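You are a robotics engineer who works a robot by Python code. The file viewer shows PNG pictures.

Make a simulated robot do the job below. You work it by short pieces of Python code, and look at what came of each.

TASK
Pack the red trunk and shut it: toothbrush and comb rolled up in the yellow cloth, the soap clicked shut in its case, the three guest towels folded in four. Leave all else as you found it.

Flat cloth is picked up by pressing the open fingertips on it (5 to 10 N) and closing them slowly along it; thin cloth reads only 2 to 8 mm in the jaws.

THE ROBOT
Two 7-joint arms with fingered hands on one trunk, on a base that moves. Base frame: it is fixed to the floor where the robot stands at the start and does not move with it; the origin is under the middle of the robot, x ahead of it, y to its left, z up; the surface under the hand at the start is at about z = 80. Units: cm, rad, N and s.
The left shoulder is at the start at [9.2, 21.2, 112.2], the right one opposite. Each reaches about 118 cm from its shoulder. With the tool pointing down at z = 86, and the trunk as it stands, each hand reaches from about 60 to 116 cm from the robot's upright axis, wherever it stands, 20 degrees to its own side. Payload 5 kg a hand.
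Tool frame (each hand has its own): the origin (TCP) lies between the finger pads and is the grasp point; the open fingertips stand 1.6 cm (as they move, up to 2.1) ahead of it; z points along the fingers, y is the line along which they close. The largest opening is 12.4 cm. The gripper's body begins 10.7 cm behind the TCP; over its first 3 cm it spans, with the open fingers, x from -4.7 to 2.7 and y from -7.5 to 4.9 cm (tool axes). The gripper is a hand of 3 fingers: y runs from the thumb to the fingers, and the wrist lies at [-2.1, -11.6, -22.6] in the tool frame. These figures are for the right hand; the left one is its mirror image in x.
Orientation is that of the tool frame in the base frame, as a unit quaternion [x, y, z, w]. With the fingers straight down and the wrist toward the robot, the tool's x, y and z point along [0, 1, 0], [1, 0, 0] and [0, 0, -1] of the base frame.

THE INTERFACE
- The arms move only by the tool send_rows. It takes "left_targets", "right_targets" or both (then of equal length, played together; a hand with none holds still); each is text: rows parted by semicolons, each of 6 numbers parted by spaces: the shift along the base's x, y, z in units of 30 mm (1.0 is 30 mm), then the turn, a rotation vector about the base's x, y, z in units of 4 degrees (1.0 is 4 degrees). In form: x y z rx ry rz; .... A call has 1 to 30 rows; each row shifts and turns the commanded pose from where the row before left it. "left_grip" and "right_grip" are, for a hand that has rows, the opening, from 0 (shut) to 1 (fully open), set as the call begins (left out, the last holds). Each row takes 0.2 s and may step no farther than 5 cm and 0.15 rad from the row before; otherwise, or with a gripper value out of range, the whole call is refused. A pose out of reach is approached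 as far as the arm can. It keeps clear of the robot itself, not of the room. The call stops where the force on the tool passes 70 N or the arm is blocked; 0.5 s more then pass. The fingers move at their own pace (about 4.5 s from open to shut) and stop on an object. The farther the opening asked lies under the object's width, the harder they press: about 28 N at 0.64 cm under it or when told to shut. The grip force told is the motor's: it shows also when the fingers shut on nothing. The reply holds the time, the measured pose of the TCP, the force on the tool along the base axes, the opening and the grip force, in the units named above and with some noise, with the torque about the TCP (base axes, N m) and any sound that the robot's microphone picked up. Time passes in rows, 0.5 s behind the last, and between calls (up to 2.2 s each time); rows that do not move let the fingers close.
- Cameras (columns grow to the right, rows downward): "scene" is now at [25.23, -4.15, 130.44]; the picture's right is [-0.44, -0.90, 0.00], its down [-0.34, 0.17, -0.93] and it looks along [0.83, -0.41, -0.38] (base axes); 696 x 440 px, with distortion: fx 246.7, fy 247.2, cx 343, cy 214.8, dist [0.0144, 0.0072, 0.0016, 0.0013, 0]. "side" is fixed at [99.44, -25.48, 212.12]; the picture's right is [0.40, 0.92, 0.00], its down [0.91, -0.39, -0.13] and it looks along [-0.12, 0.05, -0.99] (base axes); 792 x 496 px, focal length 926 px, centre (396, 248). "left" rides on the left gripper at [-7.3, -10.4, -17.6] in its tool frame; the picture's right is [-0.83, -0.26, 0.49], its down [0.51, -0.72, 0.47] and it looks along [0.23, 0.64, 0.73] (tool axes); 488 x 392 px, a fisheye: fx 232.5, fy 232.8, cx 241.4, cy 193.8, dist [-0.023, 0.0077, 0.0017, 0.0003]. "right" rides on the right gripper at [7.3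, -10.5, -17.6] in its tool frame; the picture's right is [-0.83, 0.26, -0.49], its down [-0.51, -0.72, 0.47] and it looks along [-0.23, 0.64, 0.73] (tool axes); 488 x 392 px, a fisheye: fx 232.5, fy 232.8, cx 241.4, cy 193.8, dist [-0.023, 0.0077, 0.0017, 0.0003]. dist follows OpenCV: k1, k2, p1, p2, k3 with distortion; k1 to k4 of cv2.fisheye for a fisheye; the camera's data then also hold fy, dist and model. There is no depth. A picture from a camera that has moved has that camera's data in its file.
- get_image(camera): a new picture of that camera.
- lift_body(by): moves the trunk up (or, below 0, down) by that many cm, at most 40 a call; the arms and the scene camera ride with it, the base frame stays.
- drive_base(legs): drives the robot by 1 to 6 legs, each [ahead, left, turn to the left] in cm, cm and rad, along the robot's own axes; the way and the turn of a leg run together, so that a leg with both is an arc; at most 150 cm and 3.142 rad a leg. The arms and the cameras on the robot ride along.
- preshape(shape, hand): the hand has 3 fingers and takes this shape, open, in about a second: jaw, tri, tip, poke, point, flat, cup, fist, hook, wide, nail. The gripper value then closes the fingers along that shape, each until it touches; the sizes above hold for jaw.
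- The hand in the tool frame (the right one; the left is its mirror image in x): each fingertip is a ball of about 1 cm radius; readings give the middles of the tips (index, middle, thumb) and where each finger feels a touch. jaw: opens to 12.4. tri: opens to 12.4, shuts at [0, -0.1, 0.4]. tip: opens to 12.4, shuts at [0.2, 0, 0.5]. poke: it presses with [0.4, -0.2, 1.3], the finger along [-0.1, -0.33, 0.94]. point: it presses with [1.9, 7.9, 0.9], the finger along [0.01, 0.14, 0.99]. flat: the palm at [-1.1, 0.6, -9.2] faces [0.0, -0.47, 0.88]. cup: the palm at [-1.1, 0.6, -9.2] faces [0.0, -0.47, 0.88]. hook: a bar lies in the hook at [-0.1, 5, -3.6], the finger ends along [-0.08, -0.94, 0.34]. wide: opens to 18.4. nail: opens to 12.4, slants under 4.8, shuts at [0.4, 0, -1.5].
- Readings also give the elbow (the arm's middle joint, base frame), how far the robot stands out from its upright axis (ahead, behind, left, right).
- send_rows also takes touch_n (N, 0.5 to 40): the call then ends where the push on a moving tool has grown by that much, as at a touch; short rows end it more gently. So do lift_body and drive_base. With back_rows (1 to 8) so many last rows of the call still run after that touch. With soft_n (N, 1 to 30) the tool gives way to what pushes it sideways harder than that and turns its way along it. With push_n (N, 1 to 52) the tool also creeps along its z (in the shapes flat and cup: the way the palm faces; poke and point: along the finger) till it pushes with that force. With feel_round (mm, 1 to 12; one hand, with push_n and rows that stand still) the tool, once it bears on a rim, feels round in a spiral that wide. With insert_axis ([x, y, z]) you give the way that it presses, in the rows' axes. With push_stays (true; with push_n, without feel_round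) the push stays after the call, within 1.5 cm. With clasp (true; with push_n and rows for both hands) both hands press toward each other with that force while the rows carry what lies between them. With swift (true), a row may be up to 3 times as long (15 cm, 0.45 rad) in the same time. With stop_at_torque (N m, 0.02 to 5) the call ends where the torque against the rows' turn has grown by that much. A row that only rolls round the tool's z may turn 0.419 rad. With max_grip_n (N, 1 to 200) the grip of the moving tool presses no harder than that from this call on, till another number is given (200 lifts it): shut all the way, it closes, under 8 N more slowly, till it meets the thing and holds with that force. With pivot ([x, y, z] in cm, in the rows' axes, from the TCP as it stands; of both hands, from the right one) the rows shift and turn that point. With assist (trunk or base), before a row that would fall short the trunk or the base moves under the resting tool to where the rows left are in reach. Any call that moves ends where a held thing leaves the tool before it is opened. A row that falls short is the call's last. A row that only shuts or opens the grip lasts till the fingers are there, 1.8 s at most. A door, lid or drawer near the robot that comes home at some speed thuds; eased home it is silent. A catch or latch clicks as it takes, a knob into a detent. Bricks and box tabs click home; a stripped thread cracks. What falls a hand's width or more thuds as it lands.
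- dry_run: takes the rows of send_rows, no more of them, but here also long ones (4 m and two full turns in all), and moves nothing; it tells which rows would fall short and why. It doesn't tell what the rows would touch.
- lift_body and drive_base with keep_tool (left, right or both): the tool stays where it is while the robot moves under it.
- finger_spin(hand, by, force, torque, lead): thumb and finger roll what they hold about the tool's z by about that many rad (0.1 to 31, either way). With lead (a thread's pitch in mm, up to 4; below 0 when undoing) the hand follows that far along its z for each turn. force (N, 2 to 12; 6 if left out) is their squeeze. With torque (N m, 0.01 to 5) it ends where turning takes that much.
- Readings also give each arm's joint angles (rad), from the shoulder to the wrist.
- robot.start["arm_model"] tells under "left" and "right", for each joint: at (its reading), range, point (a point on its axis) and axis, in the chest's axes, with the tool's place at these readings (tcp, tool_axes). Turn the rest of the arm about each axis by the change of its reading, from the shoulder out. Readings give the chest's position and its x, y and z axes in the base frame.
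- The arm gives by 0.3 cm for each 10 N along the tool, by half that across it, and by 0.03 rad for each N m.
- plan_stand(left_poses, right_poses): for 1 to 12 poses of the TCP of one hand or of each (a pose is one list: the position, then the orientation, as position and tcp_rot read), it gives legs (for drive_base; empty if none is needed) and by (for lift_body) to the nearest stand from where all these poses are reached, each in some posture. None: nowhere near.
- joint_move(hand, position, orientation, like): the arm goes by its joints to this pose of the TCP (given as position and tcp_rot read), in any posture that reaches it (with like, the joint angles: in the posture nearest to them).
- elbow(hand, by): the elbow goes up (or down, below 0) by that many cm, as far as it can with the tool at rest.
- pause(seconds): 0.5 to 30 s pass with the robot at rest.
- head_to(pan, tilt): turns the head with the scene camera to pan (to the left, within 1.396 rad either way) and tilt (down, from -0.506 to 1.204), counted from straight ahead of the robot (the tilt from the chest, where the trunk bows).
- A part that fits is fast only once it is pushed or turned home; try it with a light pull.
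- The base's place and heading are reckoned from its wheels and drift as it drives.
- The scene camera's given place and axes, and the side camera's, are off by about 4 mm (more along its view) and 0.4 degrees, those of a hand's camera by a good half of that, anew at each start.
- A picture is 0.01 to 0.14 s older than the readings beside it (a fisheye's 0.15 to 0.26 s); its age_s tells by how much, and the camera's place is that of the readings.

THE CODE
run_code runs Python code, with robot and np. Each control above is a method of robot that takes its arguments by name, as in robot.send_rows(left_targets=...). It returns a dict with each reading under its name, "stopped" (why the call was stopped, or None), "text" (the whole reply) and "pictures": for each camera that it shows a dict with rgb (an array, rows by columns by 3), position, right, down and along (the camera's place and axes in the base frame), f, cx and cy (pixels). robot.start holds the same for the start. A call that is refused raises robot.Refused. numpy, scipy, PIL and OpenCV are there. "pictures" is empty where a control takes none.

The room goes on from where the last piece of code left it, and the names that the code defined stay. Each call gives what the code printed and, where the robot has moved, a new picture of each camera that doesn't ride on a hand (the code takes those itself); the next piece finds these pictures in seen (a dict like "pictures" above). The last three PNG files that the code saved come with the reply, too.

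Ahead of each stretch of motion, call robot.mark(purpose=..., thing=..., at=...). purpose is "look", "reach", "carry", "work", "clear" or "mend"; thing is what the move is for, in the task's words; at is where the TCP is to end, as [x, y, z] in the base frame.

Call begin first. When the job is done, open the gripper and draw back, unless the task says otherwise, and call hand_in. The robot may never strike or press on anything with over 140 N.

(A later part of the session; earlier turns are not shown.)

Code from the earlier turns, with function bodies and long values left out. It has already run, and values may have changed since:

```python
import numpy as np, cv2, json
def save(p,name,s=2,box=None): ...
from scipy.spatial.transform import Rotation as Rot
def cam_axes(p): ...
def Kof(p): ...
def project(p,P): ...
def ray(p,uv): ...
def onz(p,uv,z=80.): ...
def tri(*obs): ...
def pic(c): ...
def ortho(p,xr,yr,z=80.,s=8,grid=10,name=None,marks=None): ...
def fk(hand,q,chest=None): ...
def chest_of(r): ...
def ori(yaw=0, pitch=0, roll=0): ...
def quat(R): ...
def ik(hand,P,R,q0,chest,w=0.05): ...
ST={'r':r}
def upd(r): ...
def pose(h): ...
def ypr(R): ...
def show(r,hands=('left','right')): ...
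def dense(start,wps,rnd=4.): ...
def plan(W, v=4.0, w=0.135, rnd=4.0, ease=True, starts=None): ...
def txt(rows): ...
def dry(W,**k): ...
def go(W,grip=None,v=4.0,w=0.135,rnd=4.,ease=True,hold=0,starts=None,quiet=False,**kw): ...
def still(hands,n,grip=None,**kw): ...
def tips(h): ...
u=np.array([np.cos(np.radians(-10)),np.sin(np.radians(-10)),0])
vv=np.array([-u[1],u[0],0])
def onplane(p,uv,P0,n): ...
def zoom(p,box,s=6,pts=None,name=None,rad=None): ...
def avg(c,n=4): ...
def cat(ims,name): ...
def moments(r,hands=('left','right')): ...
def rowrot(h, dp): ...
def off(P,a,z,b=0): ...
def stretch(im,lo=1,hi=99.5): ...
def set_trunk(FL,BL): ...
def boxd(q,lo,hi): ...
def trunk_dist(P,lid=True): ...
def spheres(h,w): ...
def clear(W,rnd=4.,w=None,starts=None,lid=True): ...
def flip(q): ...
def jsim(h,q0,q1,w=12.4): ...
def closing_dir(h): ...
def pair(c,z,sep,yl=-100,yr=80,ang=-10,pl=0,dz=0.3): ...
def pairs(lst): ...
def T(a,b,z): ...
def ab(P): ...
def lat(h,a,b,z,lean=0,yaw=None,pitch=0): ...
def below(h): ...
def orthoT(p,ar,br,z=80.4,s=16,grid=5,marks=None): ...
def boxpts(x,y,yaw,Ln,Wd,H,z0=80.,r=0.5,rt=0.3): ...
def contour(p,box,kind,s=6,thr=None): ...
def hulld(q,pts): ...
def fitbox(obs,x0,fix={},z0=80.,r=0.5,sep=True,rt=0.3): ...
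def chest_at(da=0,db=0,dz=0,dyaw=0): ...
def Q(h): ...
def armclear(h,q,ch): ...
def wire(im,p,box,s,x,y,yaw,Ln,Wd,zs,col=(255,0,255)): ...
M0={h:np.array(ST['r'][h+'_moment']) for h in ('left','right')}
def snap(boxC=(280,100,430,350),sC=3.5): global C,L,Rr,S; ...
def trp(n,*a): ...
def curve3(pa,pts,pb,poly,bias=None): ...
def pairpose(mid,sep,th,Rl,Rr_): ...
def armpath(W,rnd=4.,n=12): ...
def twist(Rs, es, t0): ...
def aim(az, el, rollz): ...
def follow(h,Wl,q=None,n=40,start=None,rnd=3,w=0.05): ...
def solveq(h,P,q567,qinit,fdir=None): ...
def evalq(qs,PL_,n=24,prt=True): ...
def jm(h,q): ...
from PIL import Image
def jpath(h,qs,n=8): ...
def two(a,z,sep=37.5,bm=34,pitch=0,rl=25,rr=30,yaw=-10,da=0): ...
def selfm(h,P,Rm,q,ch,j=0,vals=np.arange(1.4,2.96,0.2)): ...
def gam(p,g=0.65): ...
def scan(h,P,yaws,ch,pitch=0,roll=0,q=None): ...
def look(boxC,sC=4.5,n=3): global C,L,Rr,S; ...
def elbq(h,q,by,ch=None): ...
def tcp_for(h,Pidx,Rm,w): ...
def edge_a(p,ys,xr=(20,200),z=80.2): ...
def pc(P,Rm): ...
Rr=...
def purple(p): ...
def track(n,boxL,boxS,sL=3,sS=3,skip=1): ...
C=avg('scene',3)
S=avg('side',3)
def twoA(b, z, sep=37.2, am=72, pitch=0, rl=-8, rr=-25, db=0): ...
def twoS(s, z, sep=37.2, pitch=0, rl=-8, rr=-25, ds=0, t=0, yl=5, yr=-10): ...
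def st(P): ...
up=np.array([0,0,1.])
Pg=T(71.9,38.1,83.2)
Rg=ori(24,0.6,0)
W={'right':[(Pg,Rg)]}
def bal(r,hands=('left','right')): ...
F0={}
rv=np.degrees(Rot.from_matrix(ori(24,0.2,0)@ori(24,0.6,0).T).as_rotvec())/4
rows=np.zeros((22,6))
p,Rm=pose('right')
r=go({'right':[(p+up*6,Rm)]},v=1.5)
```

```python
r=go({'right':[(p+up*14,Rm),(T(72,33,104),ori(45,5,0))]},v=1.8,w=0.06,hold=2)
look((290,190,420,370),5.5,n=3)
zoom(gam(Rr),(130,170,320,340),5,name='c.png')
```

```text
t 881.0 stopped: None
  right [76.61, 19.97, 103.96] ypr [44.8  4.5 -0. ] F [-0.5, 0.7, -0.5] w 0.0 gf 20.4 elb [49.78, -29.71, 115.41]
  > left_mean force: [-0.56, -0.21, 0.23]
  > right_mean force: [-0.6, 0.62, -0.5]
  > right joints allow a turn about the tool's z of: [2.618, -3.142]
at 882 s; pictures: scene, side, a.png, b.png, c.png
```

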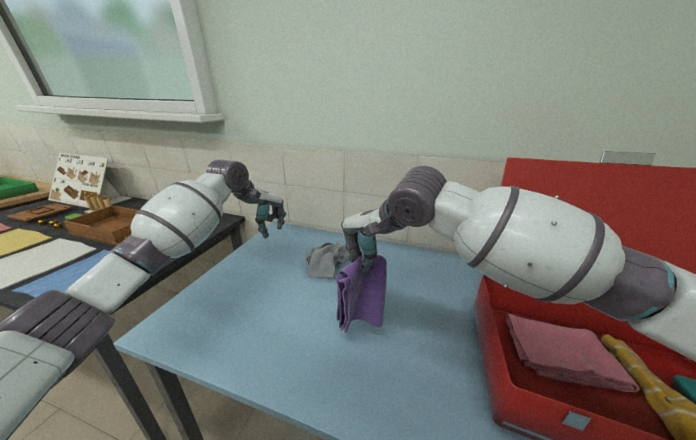

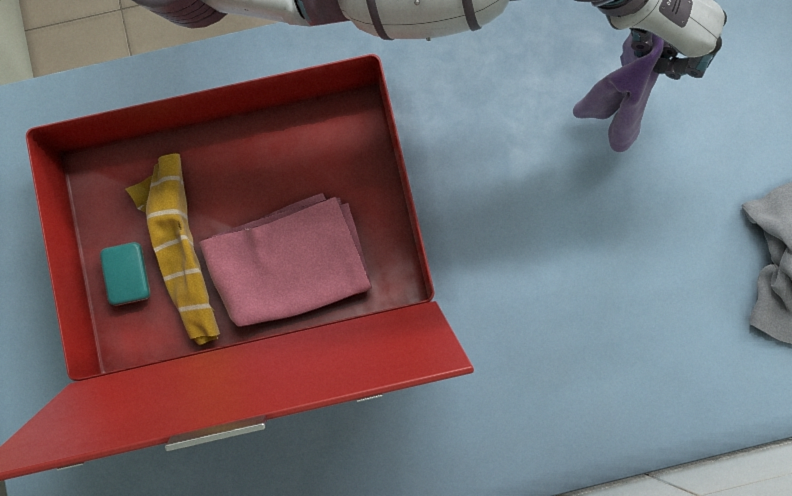

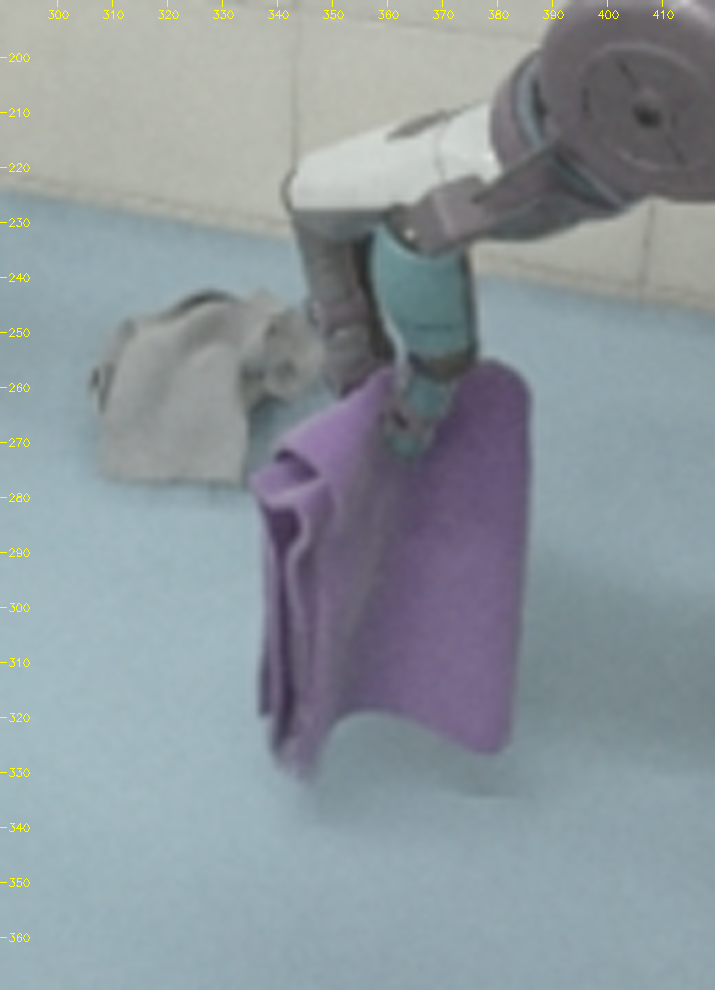

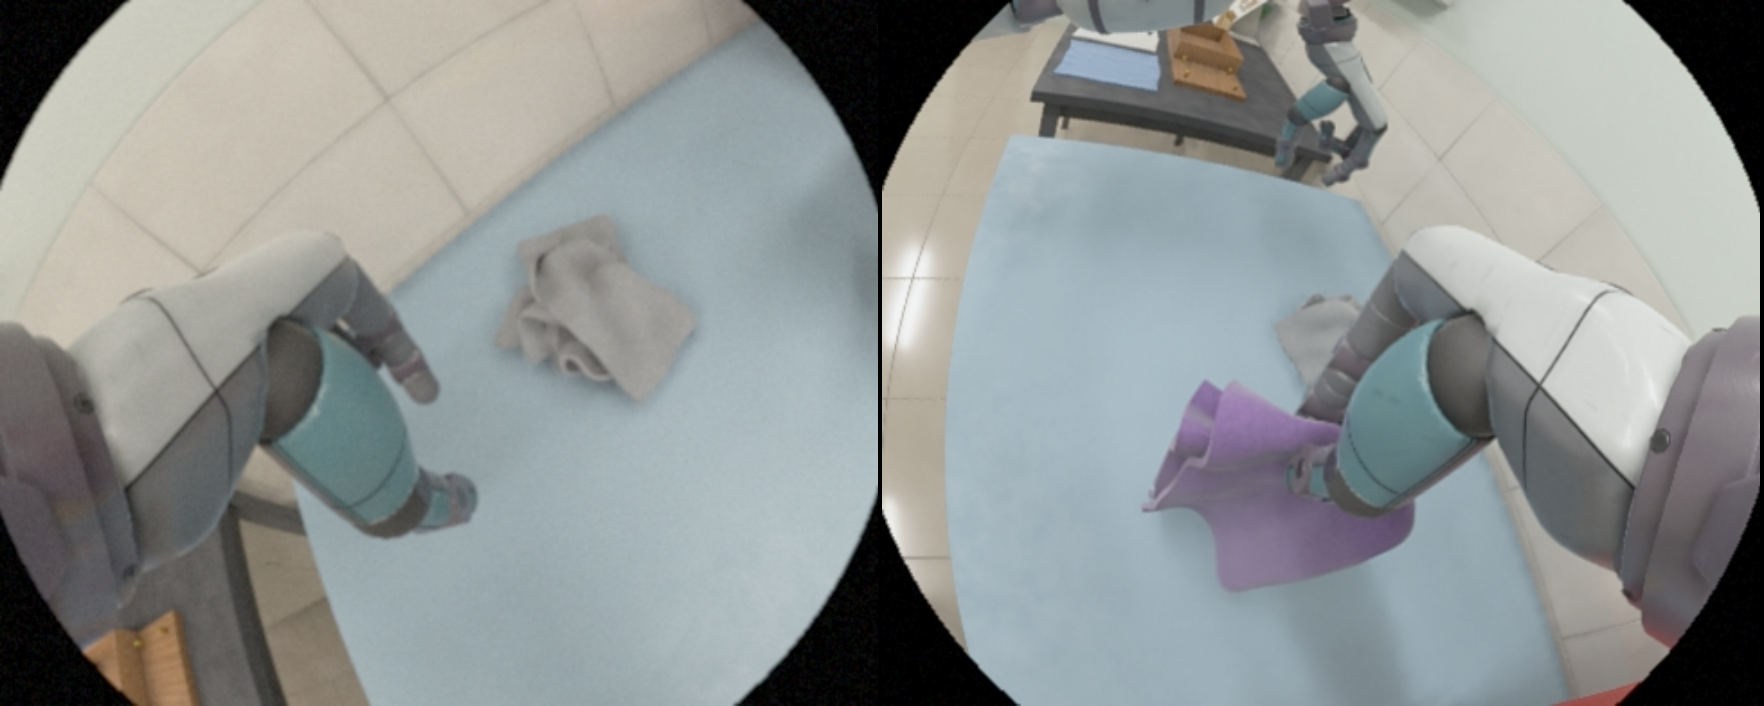

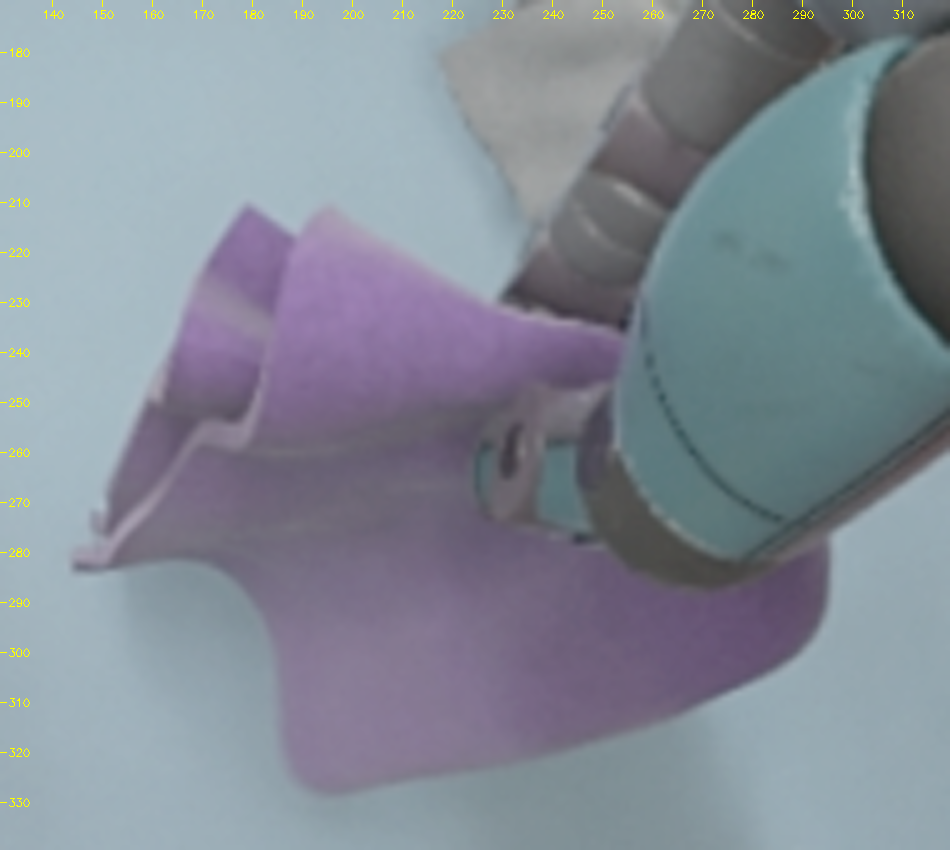

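```python
import inspect
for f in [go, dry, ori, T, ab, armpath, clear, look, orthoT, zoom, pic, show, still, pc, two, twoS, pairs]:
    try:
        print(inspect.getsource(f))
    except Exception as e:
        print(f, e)
show()
```

```text
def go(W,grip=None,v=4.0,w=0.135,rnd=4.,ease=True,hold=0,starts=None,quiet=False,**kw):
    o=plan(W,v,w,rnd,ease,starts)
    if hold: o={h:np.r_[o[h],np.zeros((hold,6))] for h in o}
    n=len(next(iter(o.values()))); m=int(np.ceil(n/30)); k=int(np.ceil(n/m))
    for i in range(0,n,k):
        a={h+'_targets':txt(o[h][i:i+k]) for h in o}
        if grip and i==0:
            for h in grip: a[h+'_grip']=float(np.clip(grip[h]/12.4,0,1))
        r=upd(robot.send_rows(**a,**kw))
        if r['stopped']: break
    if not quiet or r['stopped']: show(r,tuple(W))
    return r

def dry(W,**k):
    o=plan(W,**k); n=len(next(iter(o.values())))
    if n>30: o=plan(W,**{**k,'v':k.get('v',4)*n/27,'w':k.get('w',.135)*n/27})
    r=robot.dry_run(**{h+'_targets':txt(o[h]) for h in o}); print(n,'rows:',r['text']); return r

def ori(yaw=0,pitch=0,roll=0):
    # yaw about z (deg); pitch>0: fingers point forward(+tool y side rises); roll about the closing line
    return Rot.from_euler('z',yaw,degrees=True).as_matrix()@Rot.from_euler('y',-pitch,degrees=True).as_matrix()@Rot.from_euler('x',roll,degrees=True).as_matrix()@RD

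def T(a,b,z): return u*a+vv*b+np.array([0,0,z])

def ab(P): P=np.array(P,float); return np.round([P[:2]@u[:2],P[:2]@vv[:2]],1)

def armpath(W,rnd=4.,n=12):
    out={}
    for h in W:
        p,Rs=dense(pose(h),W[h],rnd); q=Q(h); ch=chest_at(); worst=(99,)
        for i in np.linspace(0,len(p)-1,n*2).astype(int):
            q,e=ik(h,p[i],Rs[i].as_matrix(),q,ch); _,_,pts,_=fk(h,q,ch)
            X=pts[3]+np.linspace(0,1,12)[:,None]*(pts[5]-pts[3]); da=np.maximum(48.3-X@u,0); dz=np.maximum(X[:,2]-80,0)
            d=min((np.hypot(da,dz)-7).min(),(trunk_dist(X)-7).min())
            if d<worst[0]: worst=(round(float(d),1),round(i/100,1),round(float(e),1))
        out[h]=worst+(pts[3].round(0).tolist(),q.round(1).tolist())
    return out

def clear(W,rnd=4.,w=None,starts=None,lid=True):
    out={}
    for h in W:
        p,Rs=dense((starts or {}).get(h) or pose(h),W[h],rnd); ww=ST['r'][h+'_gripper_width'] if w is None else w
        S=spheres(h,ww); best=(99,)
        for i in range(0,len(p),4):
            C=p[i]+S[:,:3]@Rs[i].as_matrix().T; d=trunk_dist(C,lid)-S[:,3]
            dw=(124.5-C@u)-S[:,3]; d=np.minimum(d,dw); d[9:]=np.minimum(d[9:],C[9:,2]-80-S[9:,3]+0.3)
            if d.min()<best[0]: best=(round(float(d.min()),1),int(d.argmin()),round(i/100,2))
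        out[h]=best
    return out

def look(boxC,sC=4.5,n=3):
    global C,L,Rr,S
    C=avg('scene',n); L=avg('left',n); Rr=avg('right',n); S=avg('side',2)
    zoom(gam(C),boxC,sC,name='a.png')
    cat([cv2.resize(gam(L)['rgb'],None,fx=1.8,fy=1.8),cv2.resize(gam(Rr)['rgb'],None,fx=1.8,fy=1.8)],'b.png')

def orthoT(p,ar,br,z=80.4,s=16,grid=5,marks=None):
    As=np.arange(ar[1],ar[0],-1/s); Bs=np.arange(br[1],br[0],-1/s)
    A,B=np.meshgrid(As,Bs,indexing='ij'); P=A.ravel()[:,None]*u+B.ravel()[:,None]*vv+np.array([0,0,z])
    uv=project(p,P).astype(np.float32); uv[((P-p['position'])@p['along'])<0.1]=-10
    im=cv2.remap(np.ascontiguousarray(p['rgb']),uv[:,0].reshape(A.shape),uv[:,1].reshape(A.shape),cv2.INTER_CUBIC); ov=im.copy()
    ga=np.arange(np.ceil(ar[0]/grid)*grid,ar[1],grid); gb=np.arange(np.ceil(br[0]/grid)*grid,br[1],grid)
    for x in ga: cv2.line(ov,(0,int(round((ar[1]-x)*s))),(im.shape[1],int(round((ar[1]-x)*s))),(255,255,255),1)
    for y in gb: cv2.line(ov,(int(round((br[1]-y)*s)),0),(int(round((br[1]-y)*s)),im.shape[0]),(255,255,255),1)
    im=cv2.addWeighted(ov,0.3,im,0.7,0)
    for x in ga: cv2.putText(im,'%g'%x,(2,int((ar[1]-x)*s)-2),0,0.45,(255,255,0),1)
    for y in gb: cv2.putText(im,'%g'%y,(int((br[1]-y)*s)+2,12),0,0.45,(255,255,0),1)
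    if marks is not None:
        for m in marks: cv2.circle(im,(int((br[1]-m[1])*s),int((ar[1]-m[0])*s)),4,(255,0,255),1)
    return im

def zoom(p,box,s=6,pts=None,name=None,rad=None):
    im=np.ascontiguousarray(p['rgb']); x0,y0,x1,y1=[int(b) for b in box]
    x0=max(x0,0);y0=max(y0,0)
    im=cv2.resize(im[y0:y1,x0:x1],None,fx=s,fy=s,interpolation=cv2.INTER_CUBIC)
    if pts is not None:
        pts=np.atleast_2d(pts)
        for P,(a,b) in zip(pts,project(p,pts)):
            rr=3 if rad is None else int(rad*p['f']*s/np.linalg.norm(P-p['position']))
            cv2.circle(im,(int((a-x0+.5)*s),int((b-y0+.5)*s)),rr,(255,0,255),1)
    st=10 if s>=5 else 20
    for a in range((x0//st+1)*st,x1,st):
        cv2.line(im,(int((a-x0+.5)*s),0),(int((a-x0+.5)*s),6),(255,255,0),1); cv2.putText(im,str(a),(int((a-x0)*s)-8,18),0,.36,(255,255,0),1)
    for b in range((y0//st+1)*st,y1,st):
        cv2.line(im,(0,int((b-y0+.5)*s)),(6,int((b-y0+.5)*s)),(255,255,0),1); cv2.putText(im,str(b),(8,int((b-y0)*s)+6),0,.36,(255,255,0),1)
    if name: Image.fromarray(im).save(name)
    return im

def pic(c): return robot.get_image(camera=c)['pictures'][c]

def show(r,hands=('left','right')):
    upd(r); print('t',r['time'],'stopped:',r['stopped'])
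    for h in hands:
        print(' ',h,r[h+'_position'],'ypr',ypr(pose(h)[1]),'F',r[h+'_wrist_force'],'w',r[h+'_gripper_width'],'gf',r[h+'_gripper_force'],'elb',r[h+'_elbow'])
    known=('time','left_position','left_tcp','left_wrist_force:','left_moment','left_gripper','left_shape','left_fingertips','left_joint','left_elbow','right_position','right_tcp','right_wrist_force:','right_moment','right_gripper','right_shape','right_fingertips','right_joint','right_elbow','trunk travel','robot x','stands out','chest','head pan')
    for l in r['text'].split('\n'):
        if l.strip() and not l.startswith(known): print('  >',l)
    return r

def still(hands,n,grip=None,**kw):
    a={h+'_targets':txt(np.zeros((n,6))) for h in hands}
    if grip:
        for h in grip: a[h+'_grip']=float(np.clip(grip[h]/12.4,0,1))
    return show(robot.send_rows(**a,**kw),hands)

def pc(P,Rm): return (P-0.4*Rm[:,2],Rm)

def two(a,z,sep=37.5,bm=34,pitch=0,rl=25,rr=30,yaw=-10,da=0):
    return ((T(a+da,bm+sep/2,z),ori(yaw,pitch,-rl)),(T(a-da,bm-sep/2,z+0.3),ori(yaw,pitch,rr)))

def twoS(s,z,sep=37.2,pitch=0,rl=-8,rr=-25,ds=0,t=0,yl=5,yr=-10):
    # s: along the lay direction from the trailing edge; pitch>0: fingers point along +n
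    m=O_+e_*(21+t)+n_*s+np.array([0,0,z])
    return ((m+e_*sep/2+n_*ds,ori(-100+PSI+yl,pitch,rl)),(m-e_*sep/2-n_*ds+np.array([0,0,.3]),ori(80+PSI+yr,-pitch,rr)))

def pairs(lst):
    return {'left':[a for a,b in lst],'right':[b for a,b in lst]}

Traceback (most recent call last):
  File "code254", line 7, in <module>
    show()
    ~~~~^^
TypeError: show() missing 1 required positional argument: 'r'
at 882 s; pictures: none, as the robot has not moved
```

```python
show(ST['r'])
look((150,60,560,400),2.6)
Image.fromarray(orthoT(S,(55,112),(-55,50),z=81,s=10)).save('c.png')
```

```text
t 881.0 stopped: None
  left [98.44, 51.69, 98.02] ypr [-20.1  -0.1   0.2] F [-0.5, -0.3, 0.3] w 4.7 gf 0.1 elb [47.39, 65.51, 105.51]
  right [76.61, 19.97, 103.96] ypr [44.8  4.5 -0. ] F [-0.5, 0.7, -0.5] w 0.0 gf 20.4 elb [49.78, -29.71, 115.41]
  > left_mean force: [-0.56, -0.21, 0.23]
  > right_mean force: [-0.6, 0.62, -0.5]
  > right joints allow a turn about the tool's z of: [2.618, -3.142]
at 883 s; pictures: a.png, b.png, c.png
```

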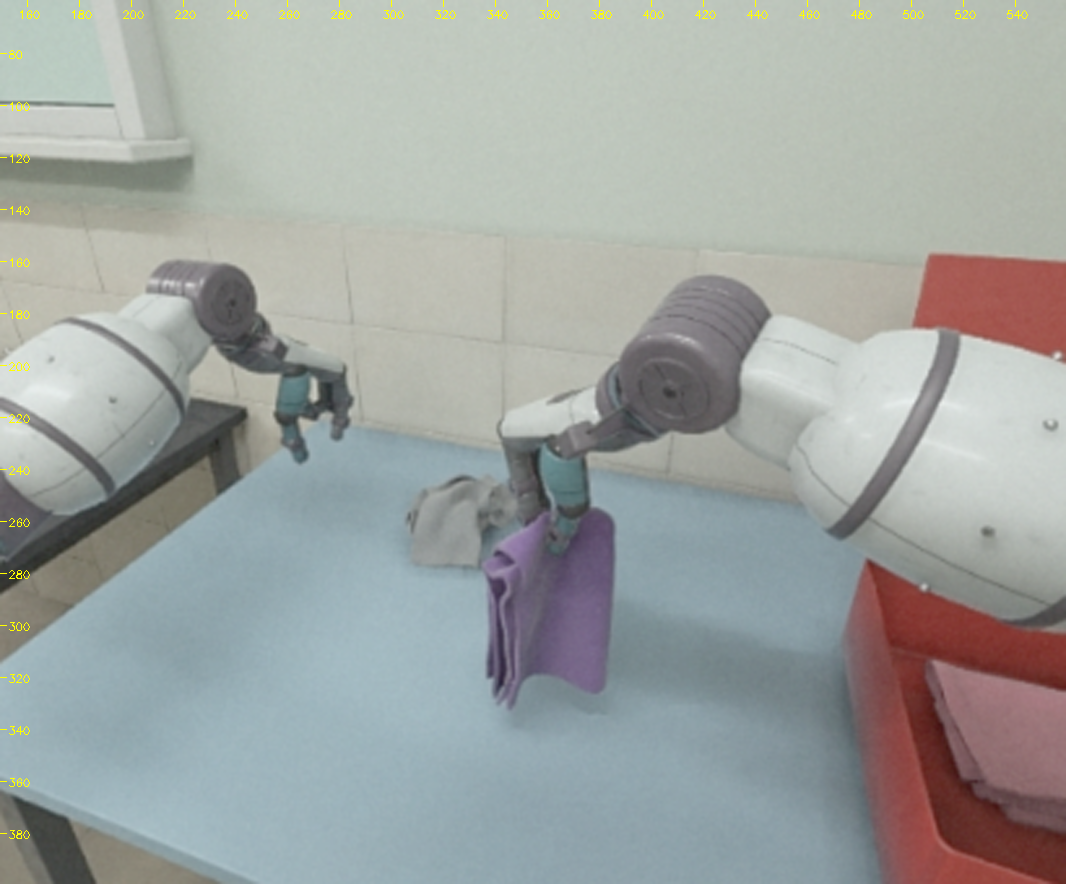

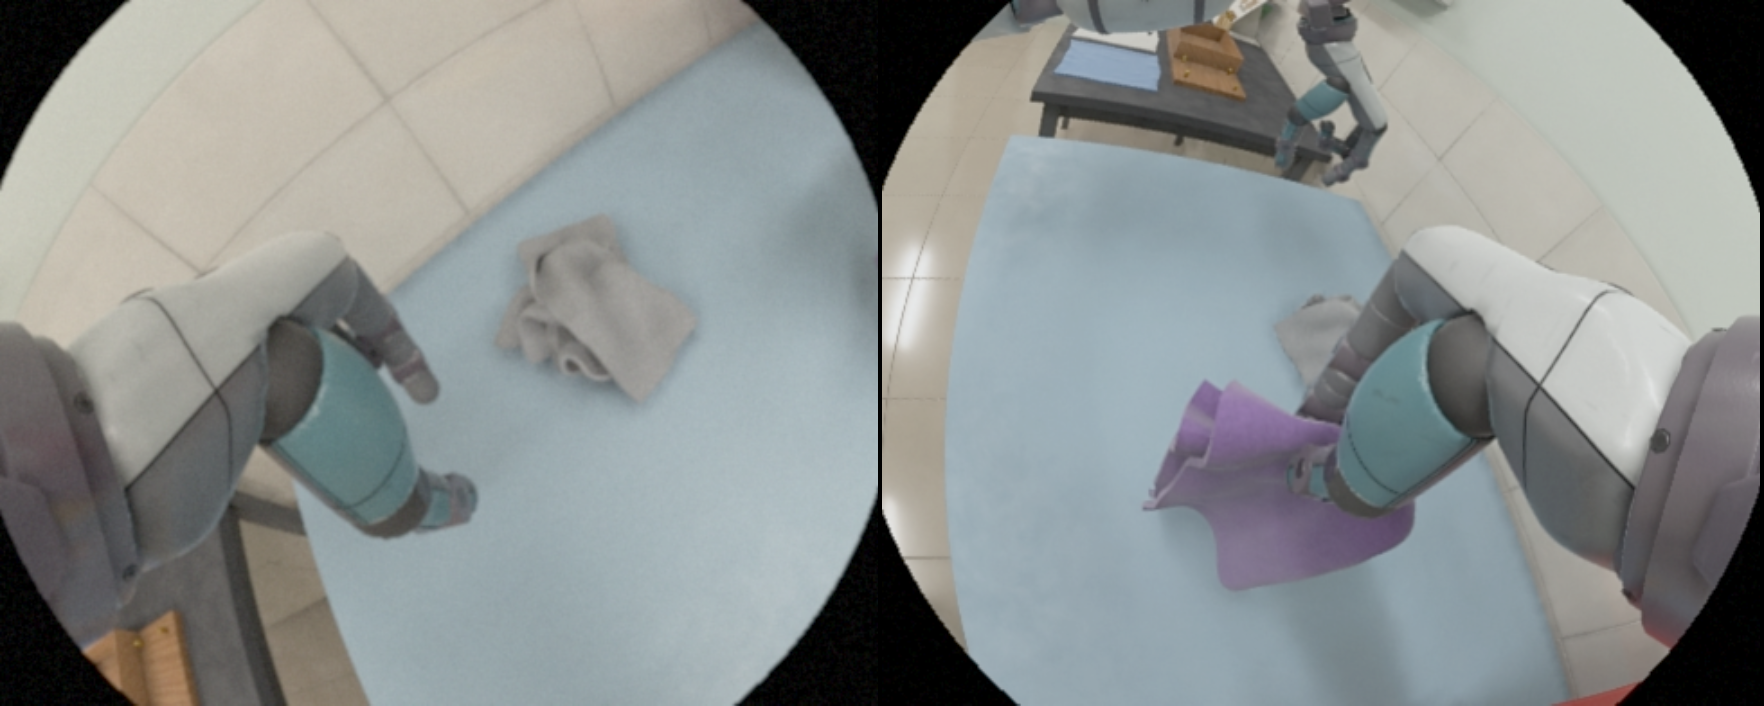

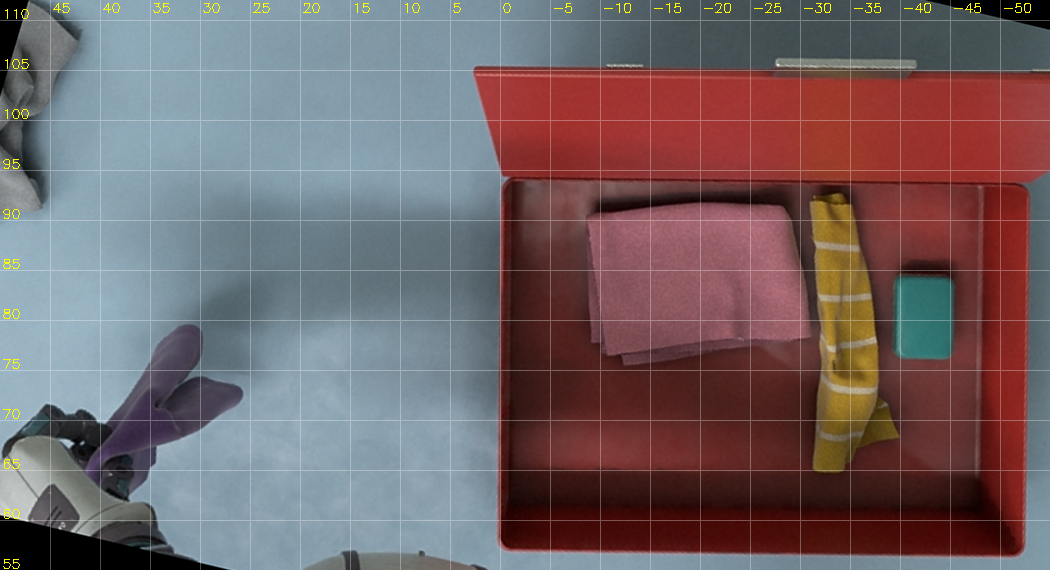

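```python
W={'right':[(T(71,20,112),ori(62,22,0)),(T(70.5,4,115),ori(80,40,0)),(T(70.8,-5,113.5),ori(80,48,0)),(T(70.8,-5.5,103),ori(80,52,0))]}
print(clear(W),armpath(W)); dry(W)
W2={'right':W['right']+[(T(70.8,-6.2,99.2),ori(80,50,0)),(T(70.8,-9,97),ori(80,45,0)),(T(70.8,-13.5,94),ori(80,37,0)),(T(70.8,-19,89.8),ori(80,25,0)),(T(70.8,-24,85.3),ori(80,12,0))]}
print(clear(W2),armpath(W2)); dry(W2)
print(u,vv)
```

```text
{'right': (9.6, 2, 4.0)} {'right': (5.4, np.float64(4.0), 0.0, [23.0, -46.0, 100.0], [1.1, 0.9, -0.5, 1.6, 2.5, -1.3, -1.3])}
15 rows: every row is in reach
right fingertips at the last pose, as now bent (base frame): [[68.5, -17.0, 103.0], [70.4, -17.4, 103.1], [68.9, -18.7, 101.1]]
{'right': (5.5, 9, 9.0)} {'right': (3.2, np.float64(5.1), 0.0, [21.0, -49.0, 105.0], [1.2, 1.1, -0.6, 1.4, 2.0, -1.5, -1.4])}
21 rows: every row is in reach
right fingertips at the last pose, as now bent (base frame): [[65.2, -35.4, 84.9], [67.1, -35.7, 85.0], [65.5, -37.9, 84.5]]
[ 0.985 -0.174  0.   ] [0.174 0.985 0.   ]
at 883 s; pictures: scene, side
```

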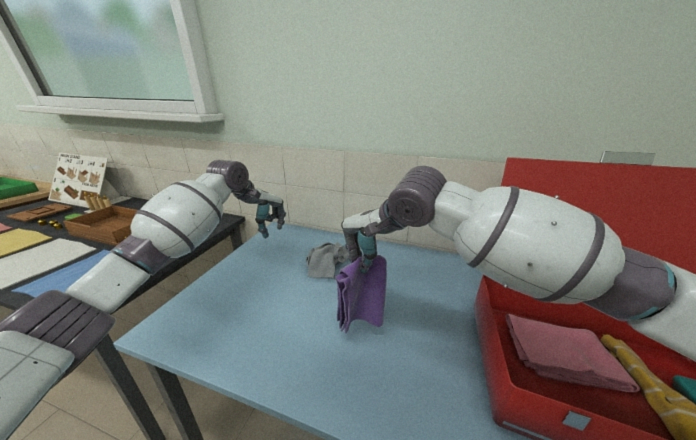

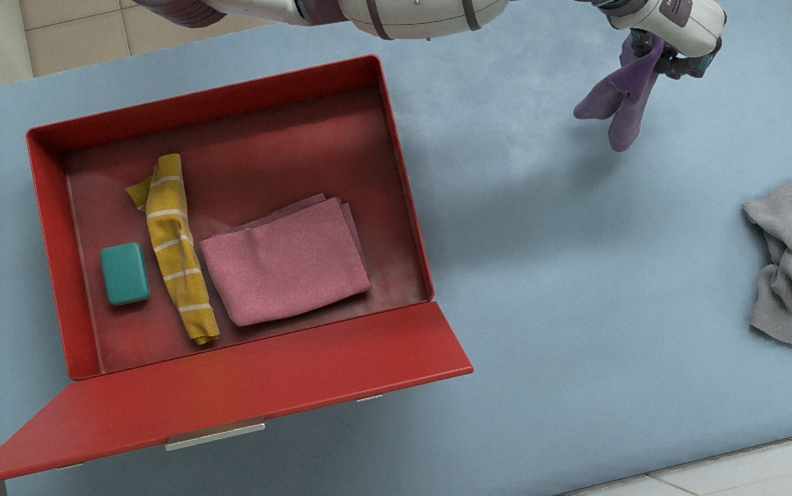

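```python
robot.mark(purpose='carry',thing='purple guest towel',at=T(70.8,-24,85.3).round(1).tolist())
W={'right':[(T(71,20,112),ori(62,22,0)),(T(70.5,6,115),ori(80,40,0)),(T(70.8,-6,114),ori(80,50,0))]}
r=go(W,v=2.6,w=0.1,hold=3)
look((330,120,696,440),2.8)
Image.fromarray(orthoT(S,(55,100),(-40,15),z=95,s=16)).save('c.png')
```

```text
t 886.8 stopped: None
  right [68.7, -18.21, 114.04] ypr [80.  50.4 -0.1] F [-0.1, -0.1, -0.4] w 0.0 gf 20.0 elb [24.71, -48.4, 105.72]
  > left_mean force: [-0.95, -0.21, 0.27]
  > right_mean force: [-0.3, -0.39, -0.46]
  > right joints allow a turn about the tool's z of: [4.363, -2.094]
at 888 s; pictures: scene, side, a.png, b.png, c.png
```

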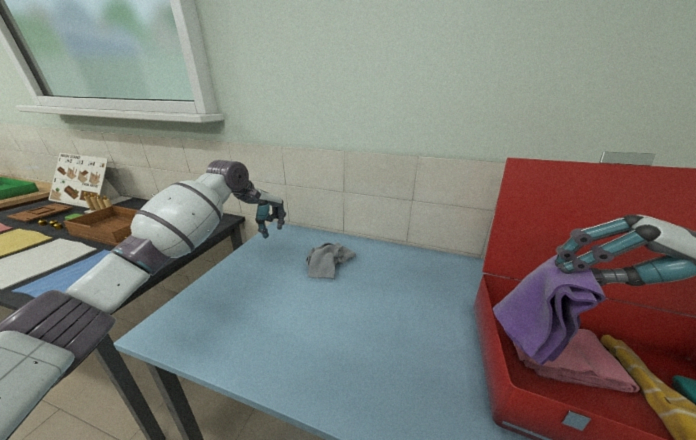

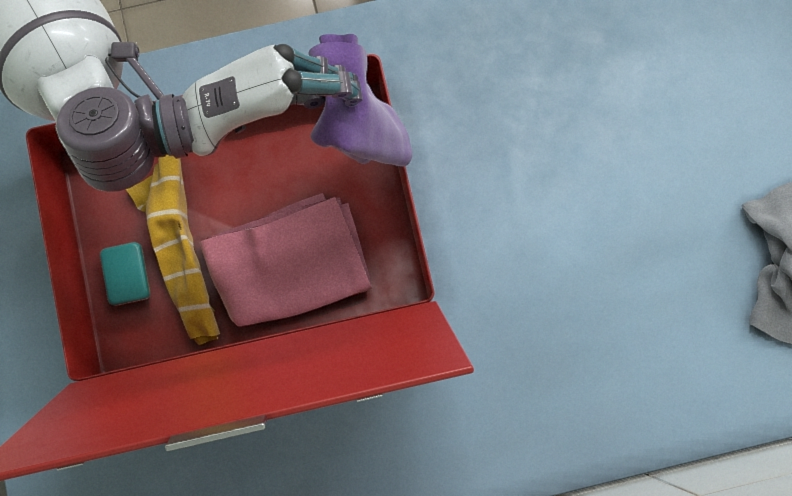

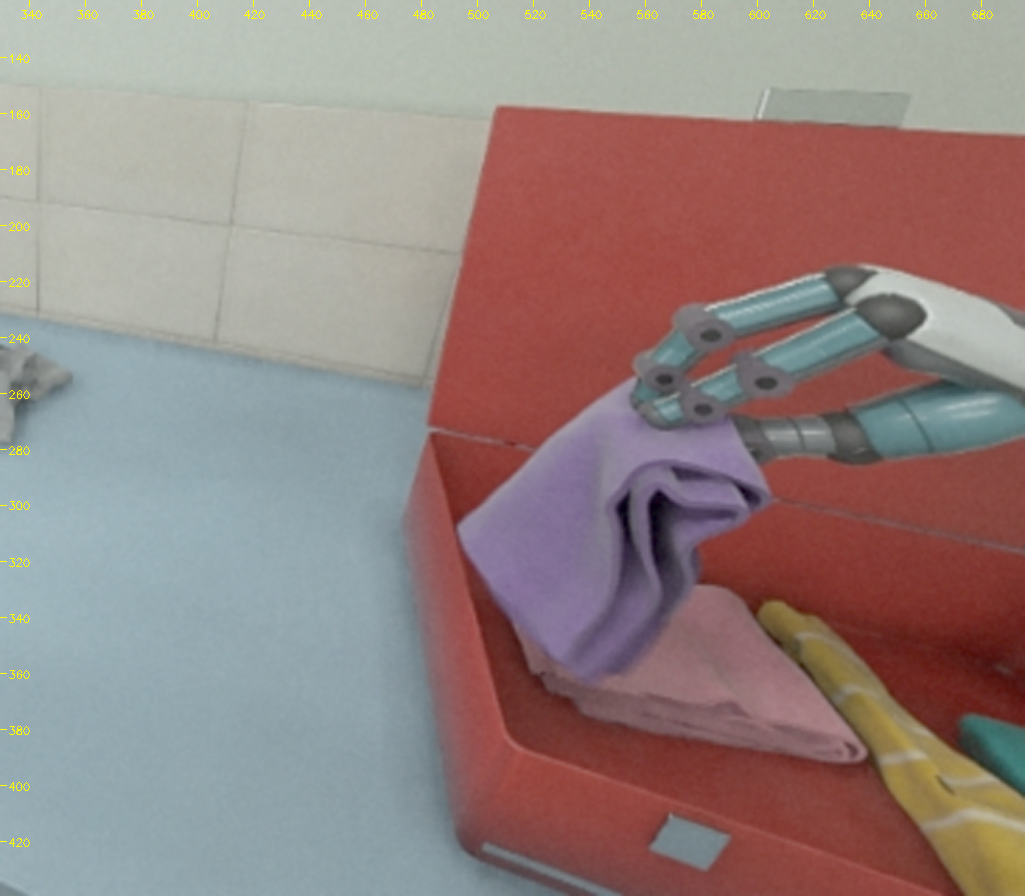

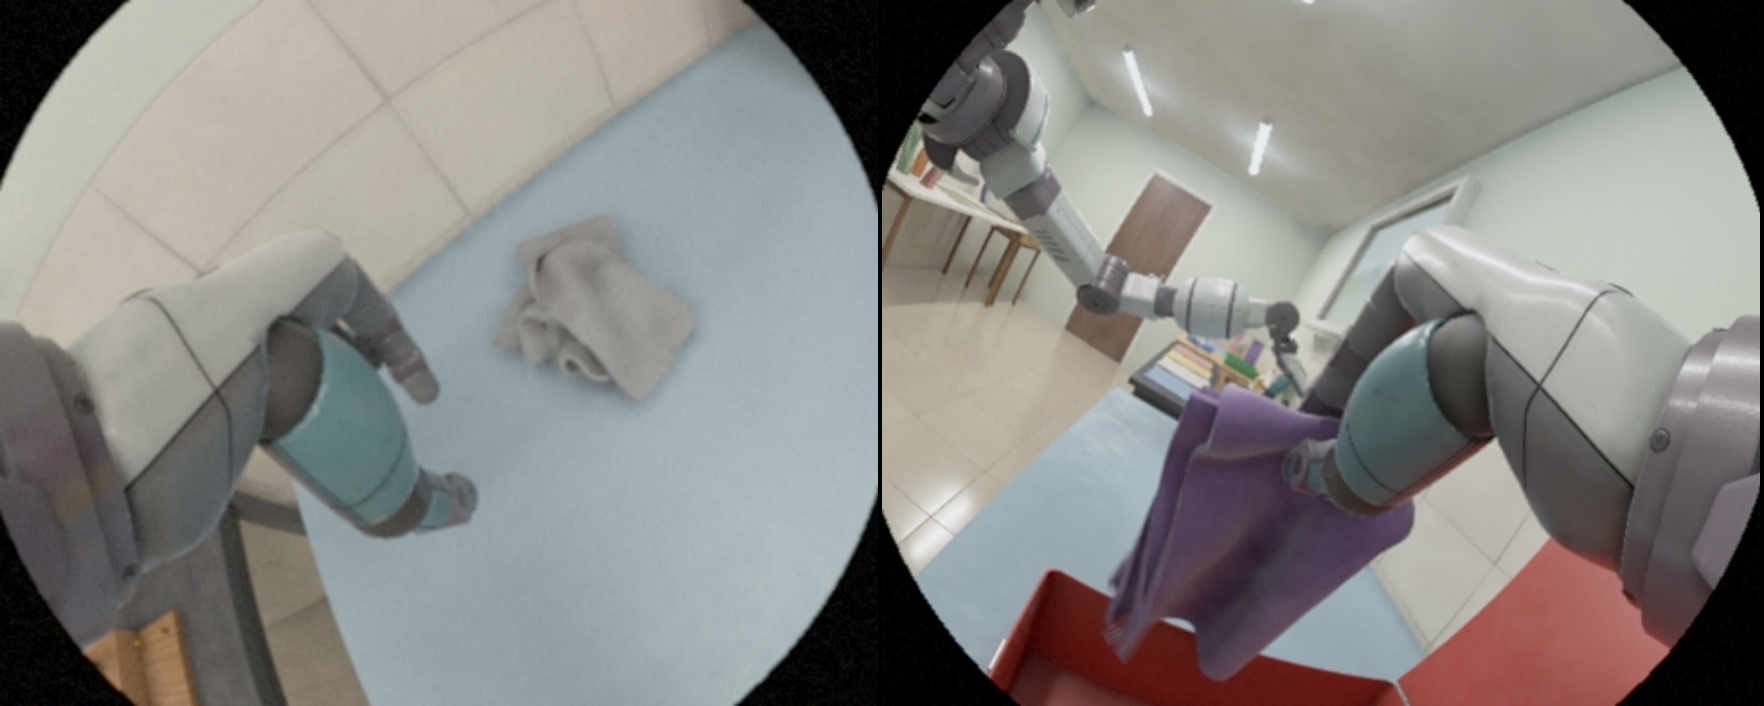

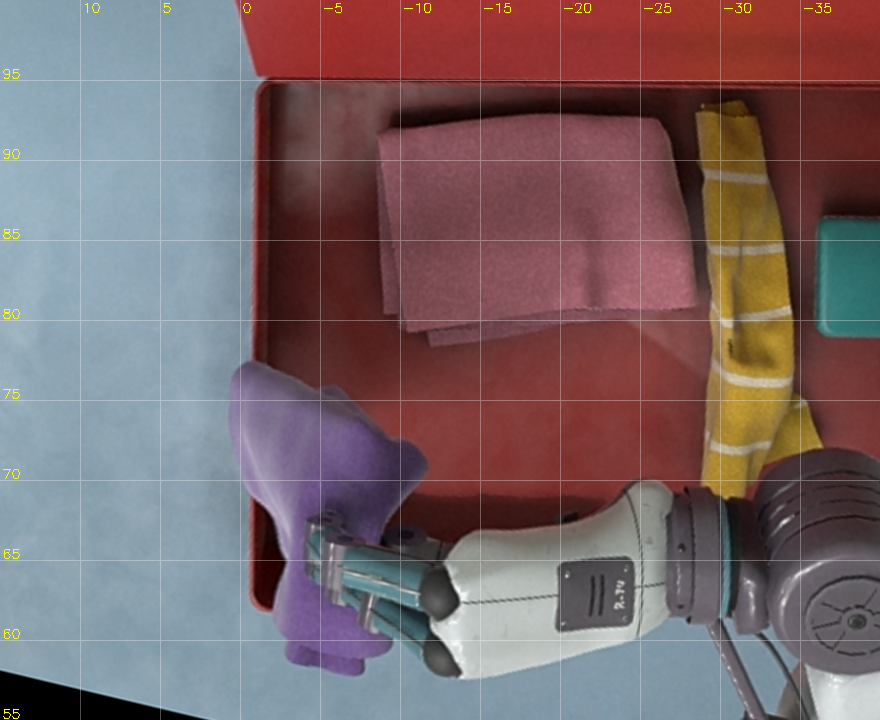

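```python
trp('far outer',(C,(494,307)),(S,(410,163)))
trp('near bottom',(C,(540,362)),(Rr,(136,365)))
trp('far inner',(S,(365,160)),(Rr,(187,377)))
trp('near top flare',(C,(603,297)),(S,(311,53)))
cat([zoom(gam(S),(280,20,440,200),5),zoom(gam(Rr),(100,200,320,392),4.7)],'a.png')
```

```text
far outer [77.4  0.1] 95.7 [0.12 0.12]
near bottom [67.8 -6.3] 93.6 [0.46 0.46]
far inner [75.1 -5.4] 94.0 [0.24 0.24]
near top flare [66.2 -9. ] 112.3 [0.03 0.03]
at 888 s; pictures: a.png
```

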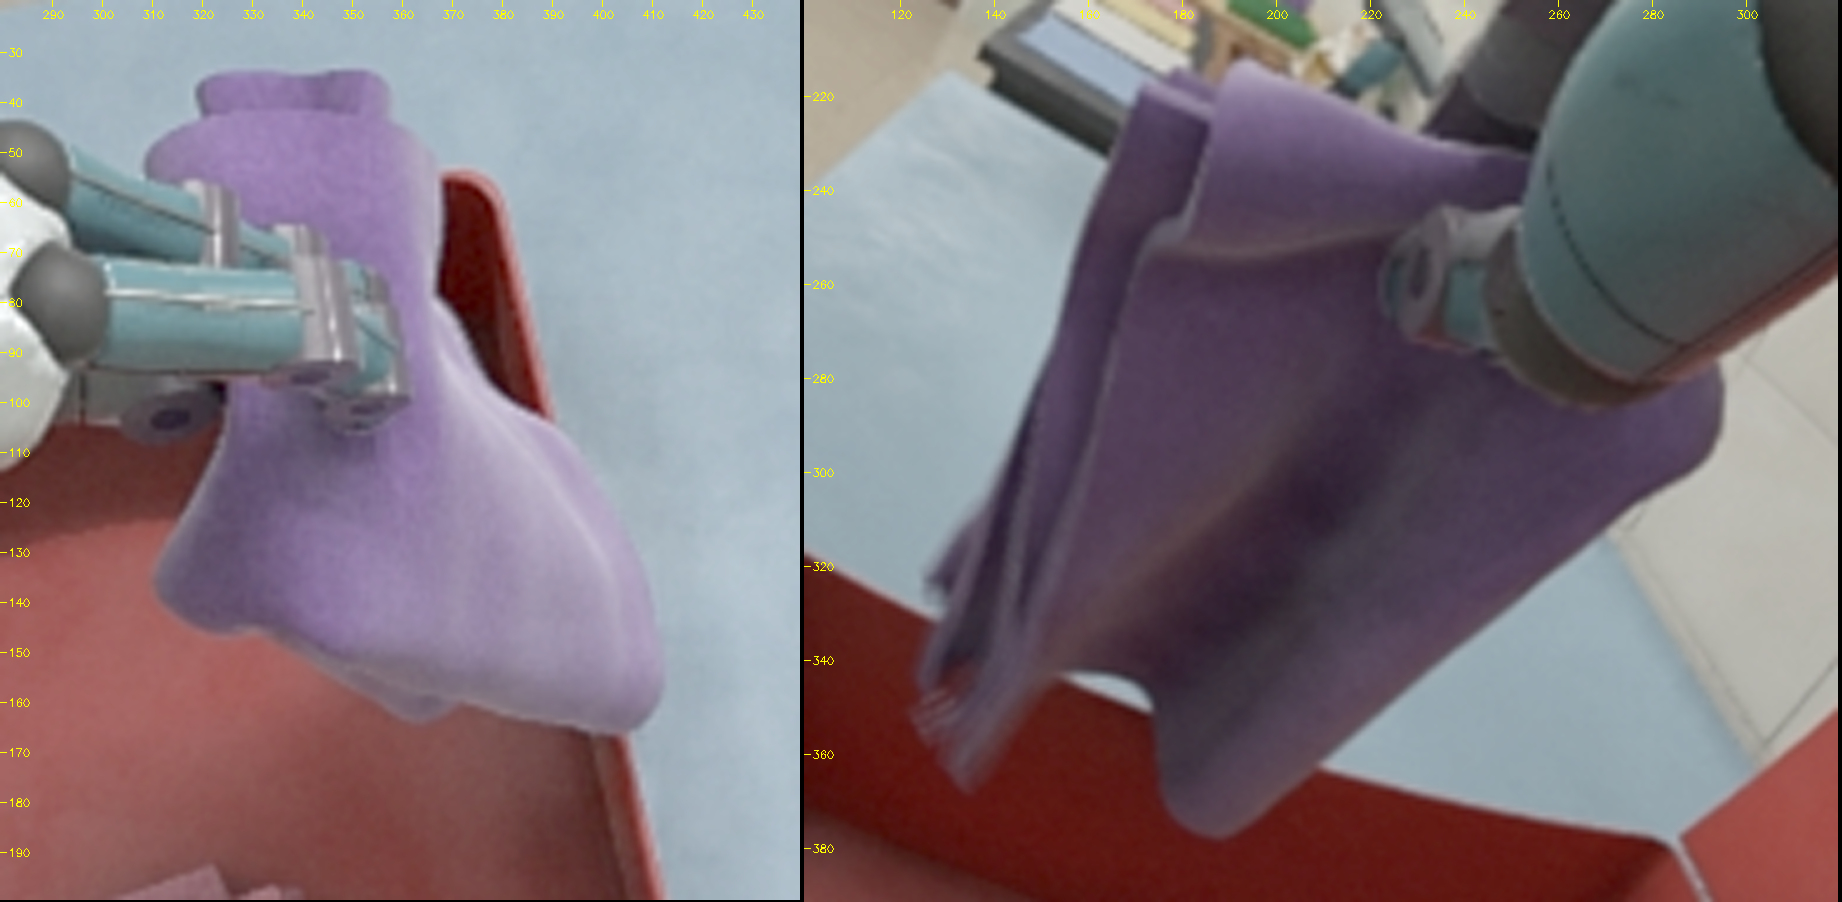

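```python
A=70.5
W={'right':[(T(A,-9,113),ori(80,50,0)),(T(A,-9,107),ori(80,50,0)),(T(A,-7.5,102.5),ori(80,50,0))]}
print(clear(W),armpath(W))
r=go(W,v=1.5,w=0.08,rnd=2,hold=4)
look((430,220,696,440),4)
Image.fromarray(orthoT(S,(55,100),(-40,15),z=83,s=16)).save('c.png')
```

```text
{'right': (10.3, 2, 3.0)} {'right': (6.5, np.float64(3.0), 0.0, [22.0, -48.0, 102.0], [1.1, 1.0, -0.5, 1.6, 2.6, -1.3, -1.4])}
t 891.3 stopped: None
  right [68.16, -19.57, 102.53] ypr [79.7 49.7  0.1] F [-0.4, -0.3, -0.4] w 0.0 gf 20.6 elb [22.29, -46.9, 100.79]
  > left_mean force: [-0.91, -0.06, 0.37]
  > right_mean force: [-0.37, -0.33, -0.53]
  > right joints allow a turn about the tool's z of: [1.222, -1.92]
at 891 s; pictures: scene, side, a.png, b.png, c.png
```

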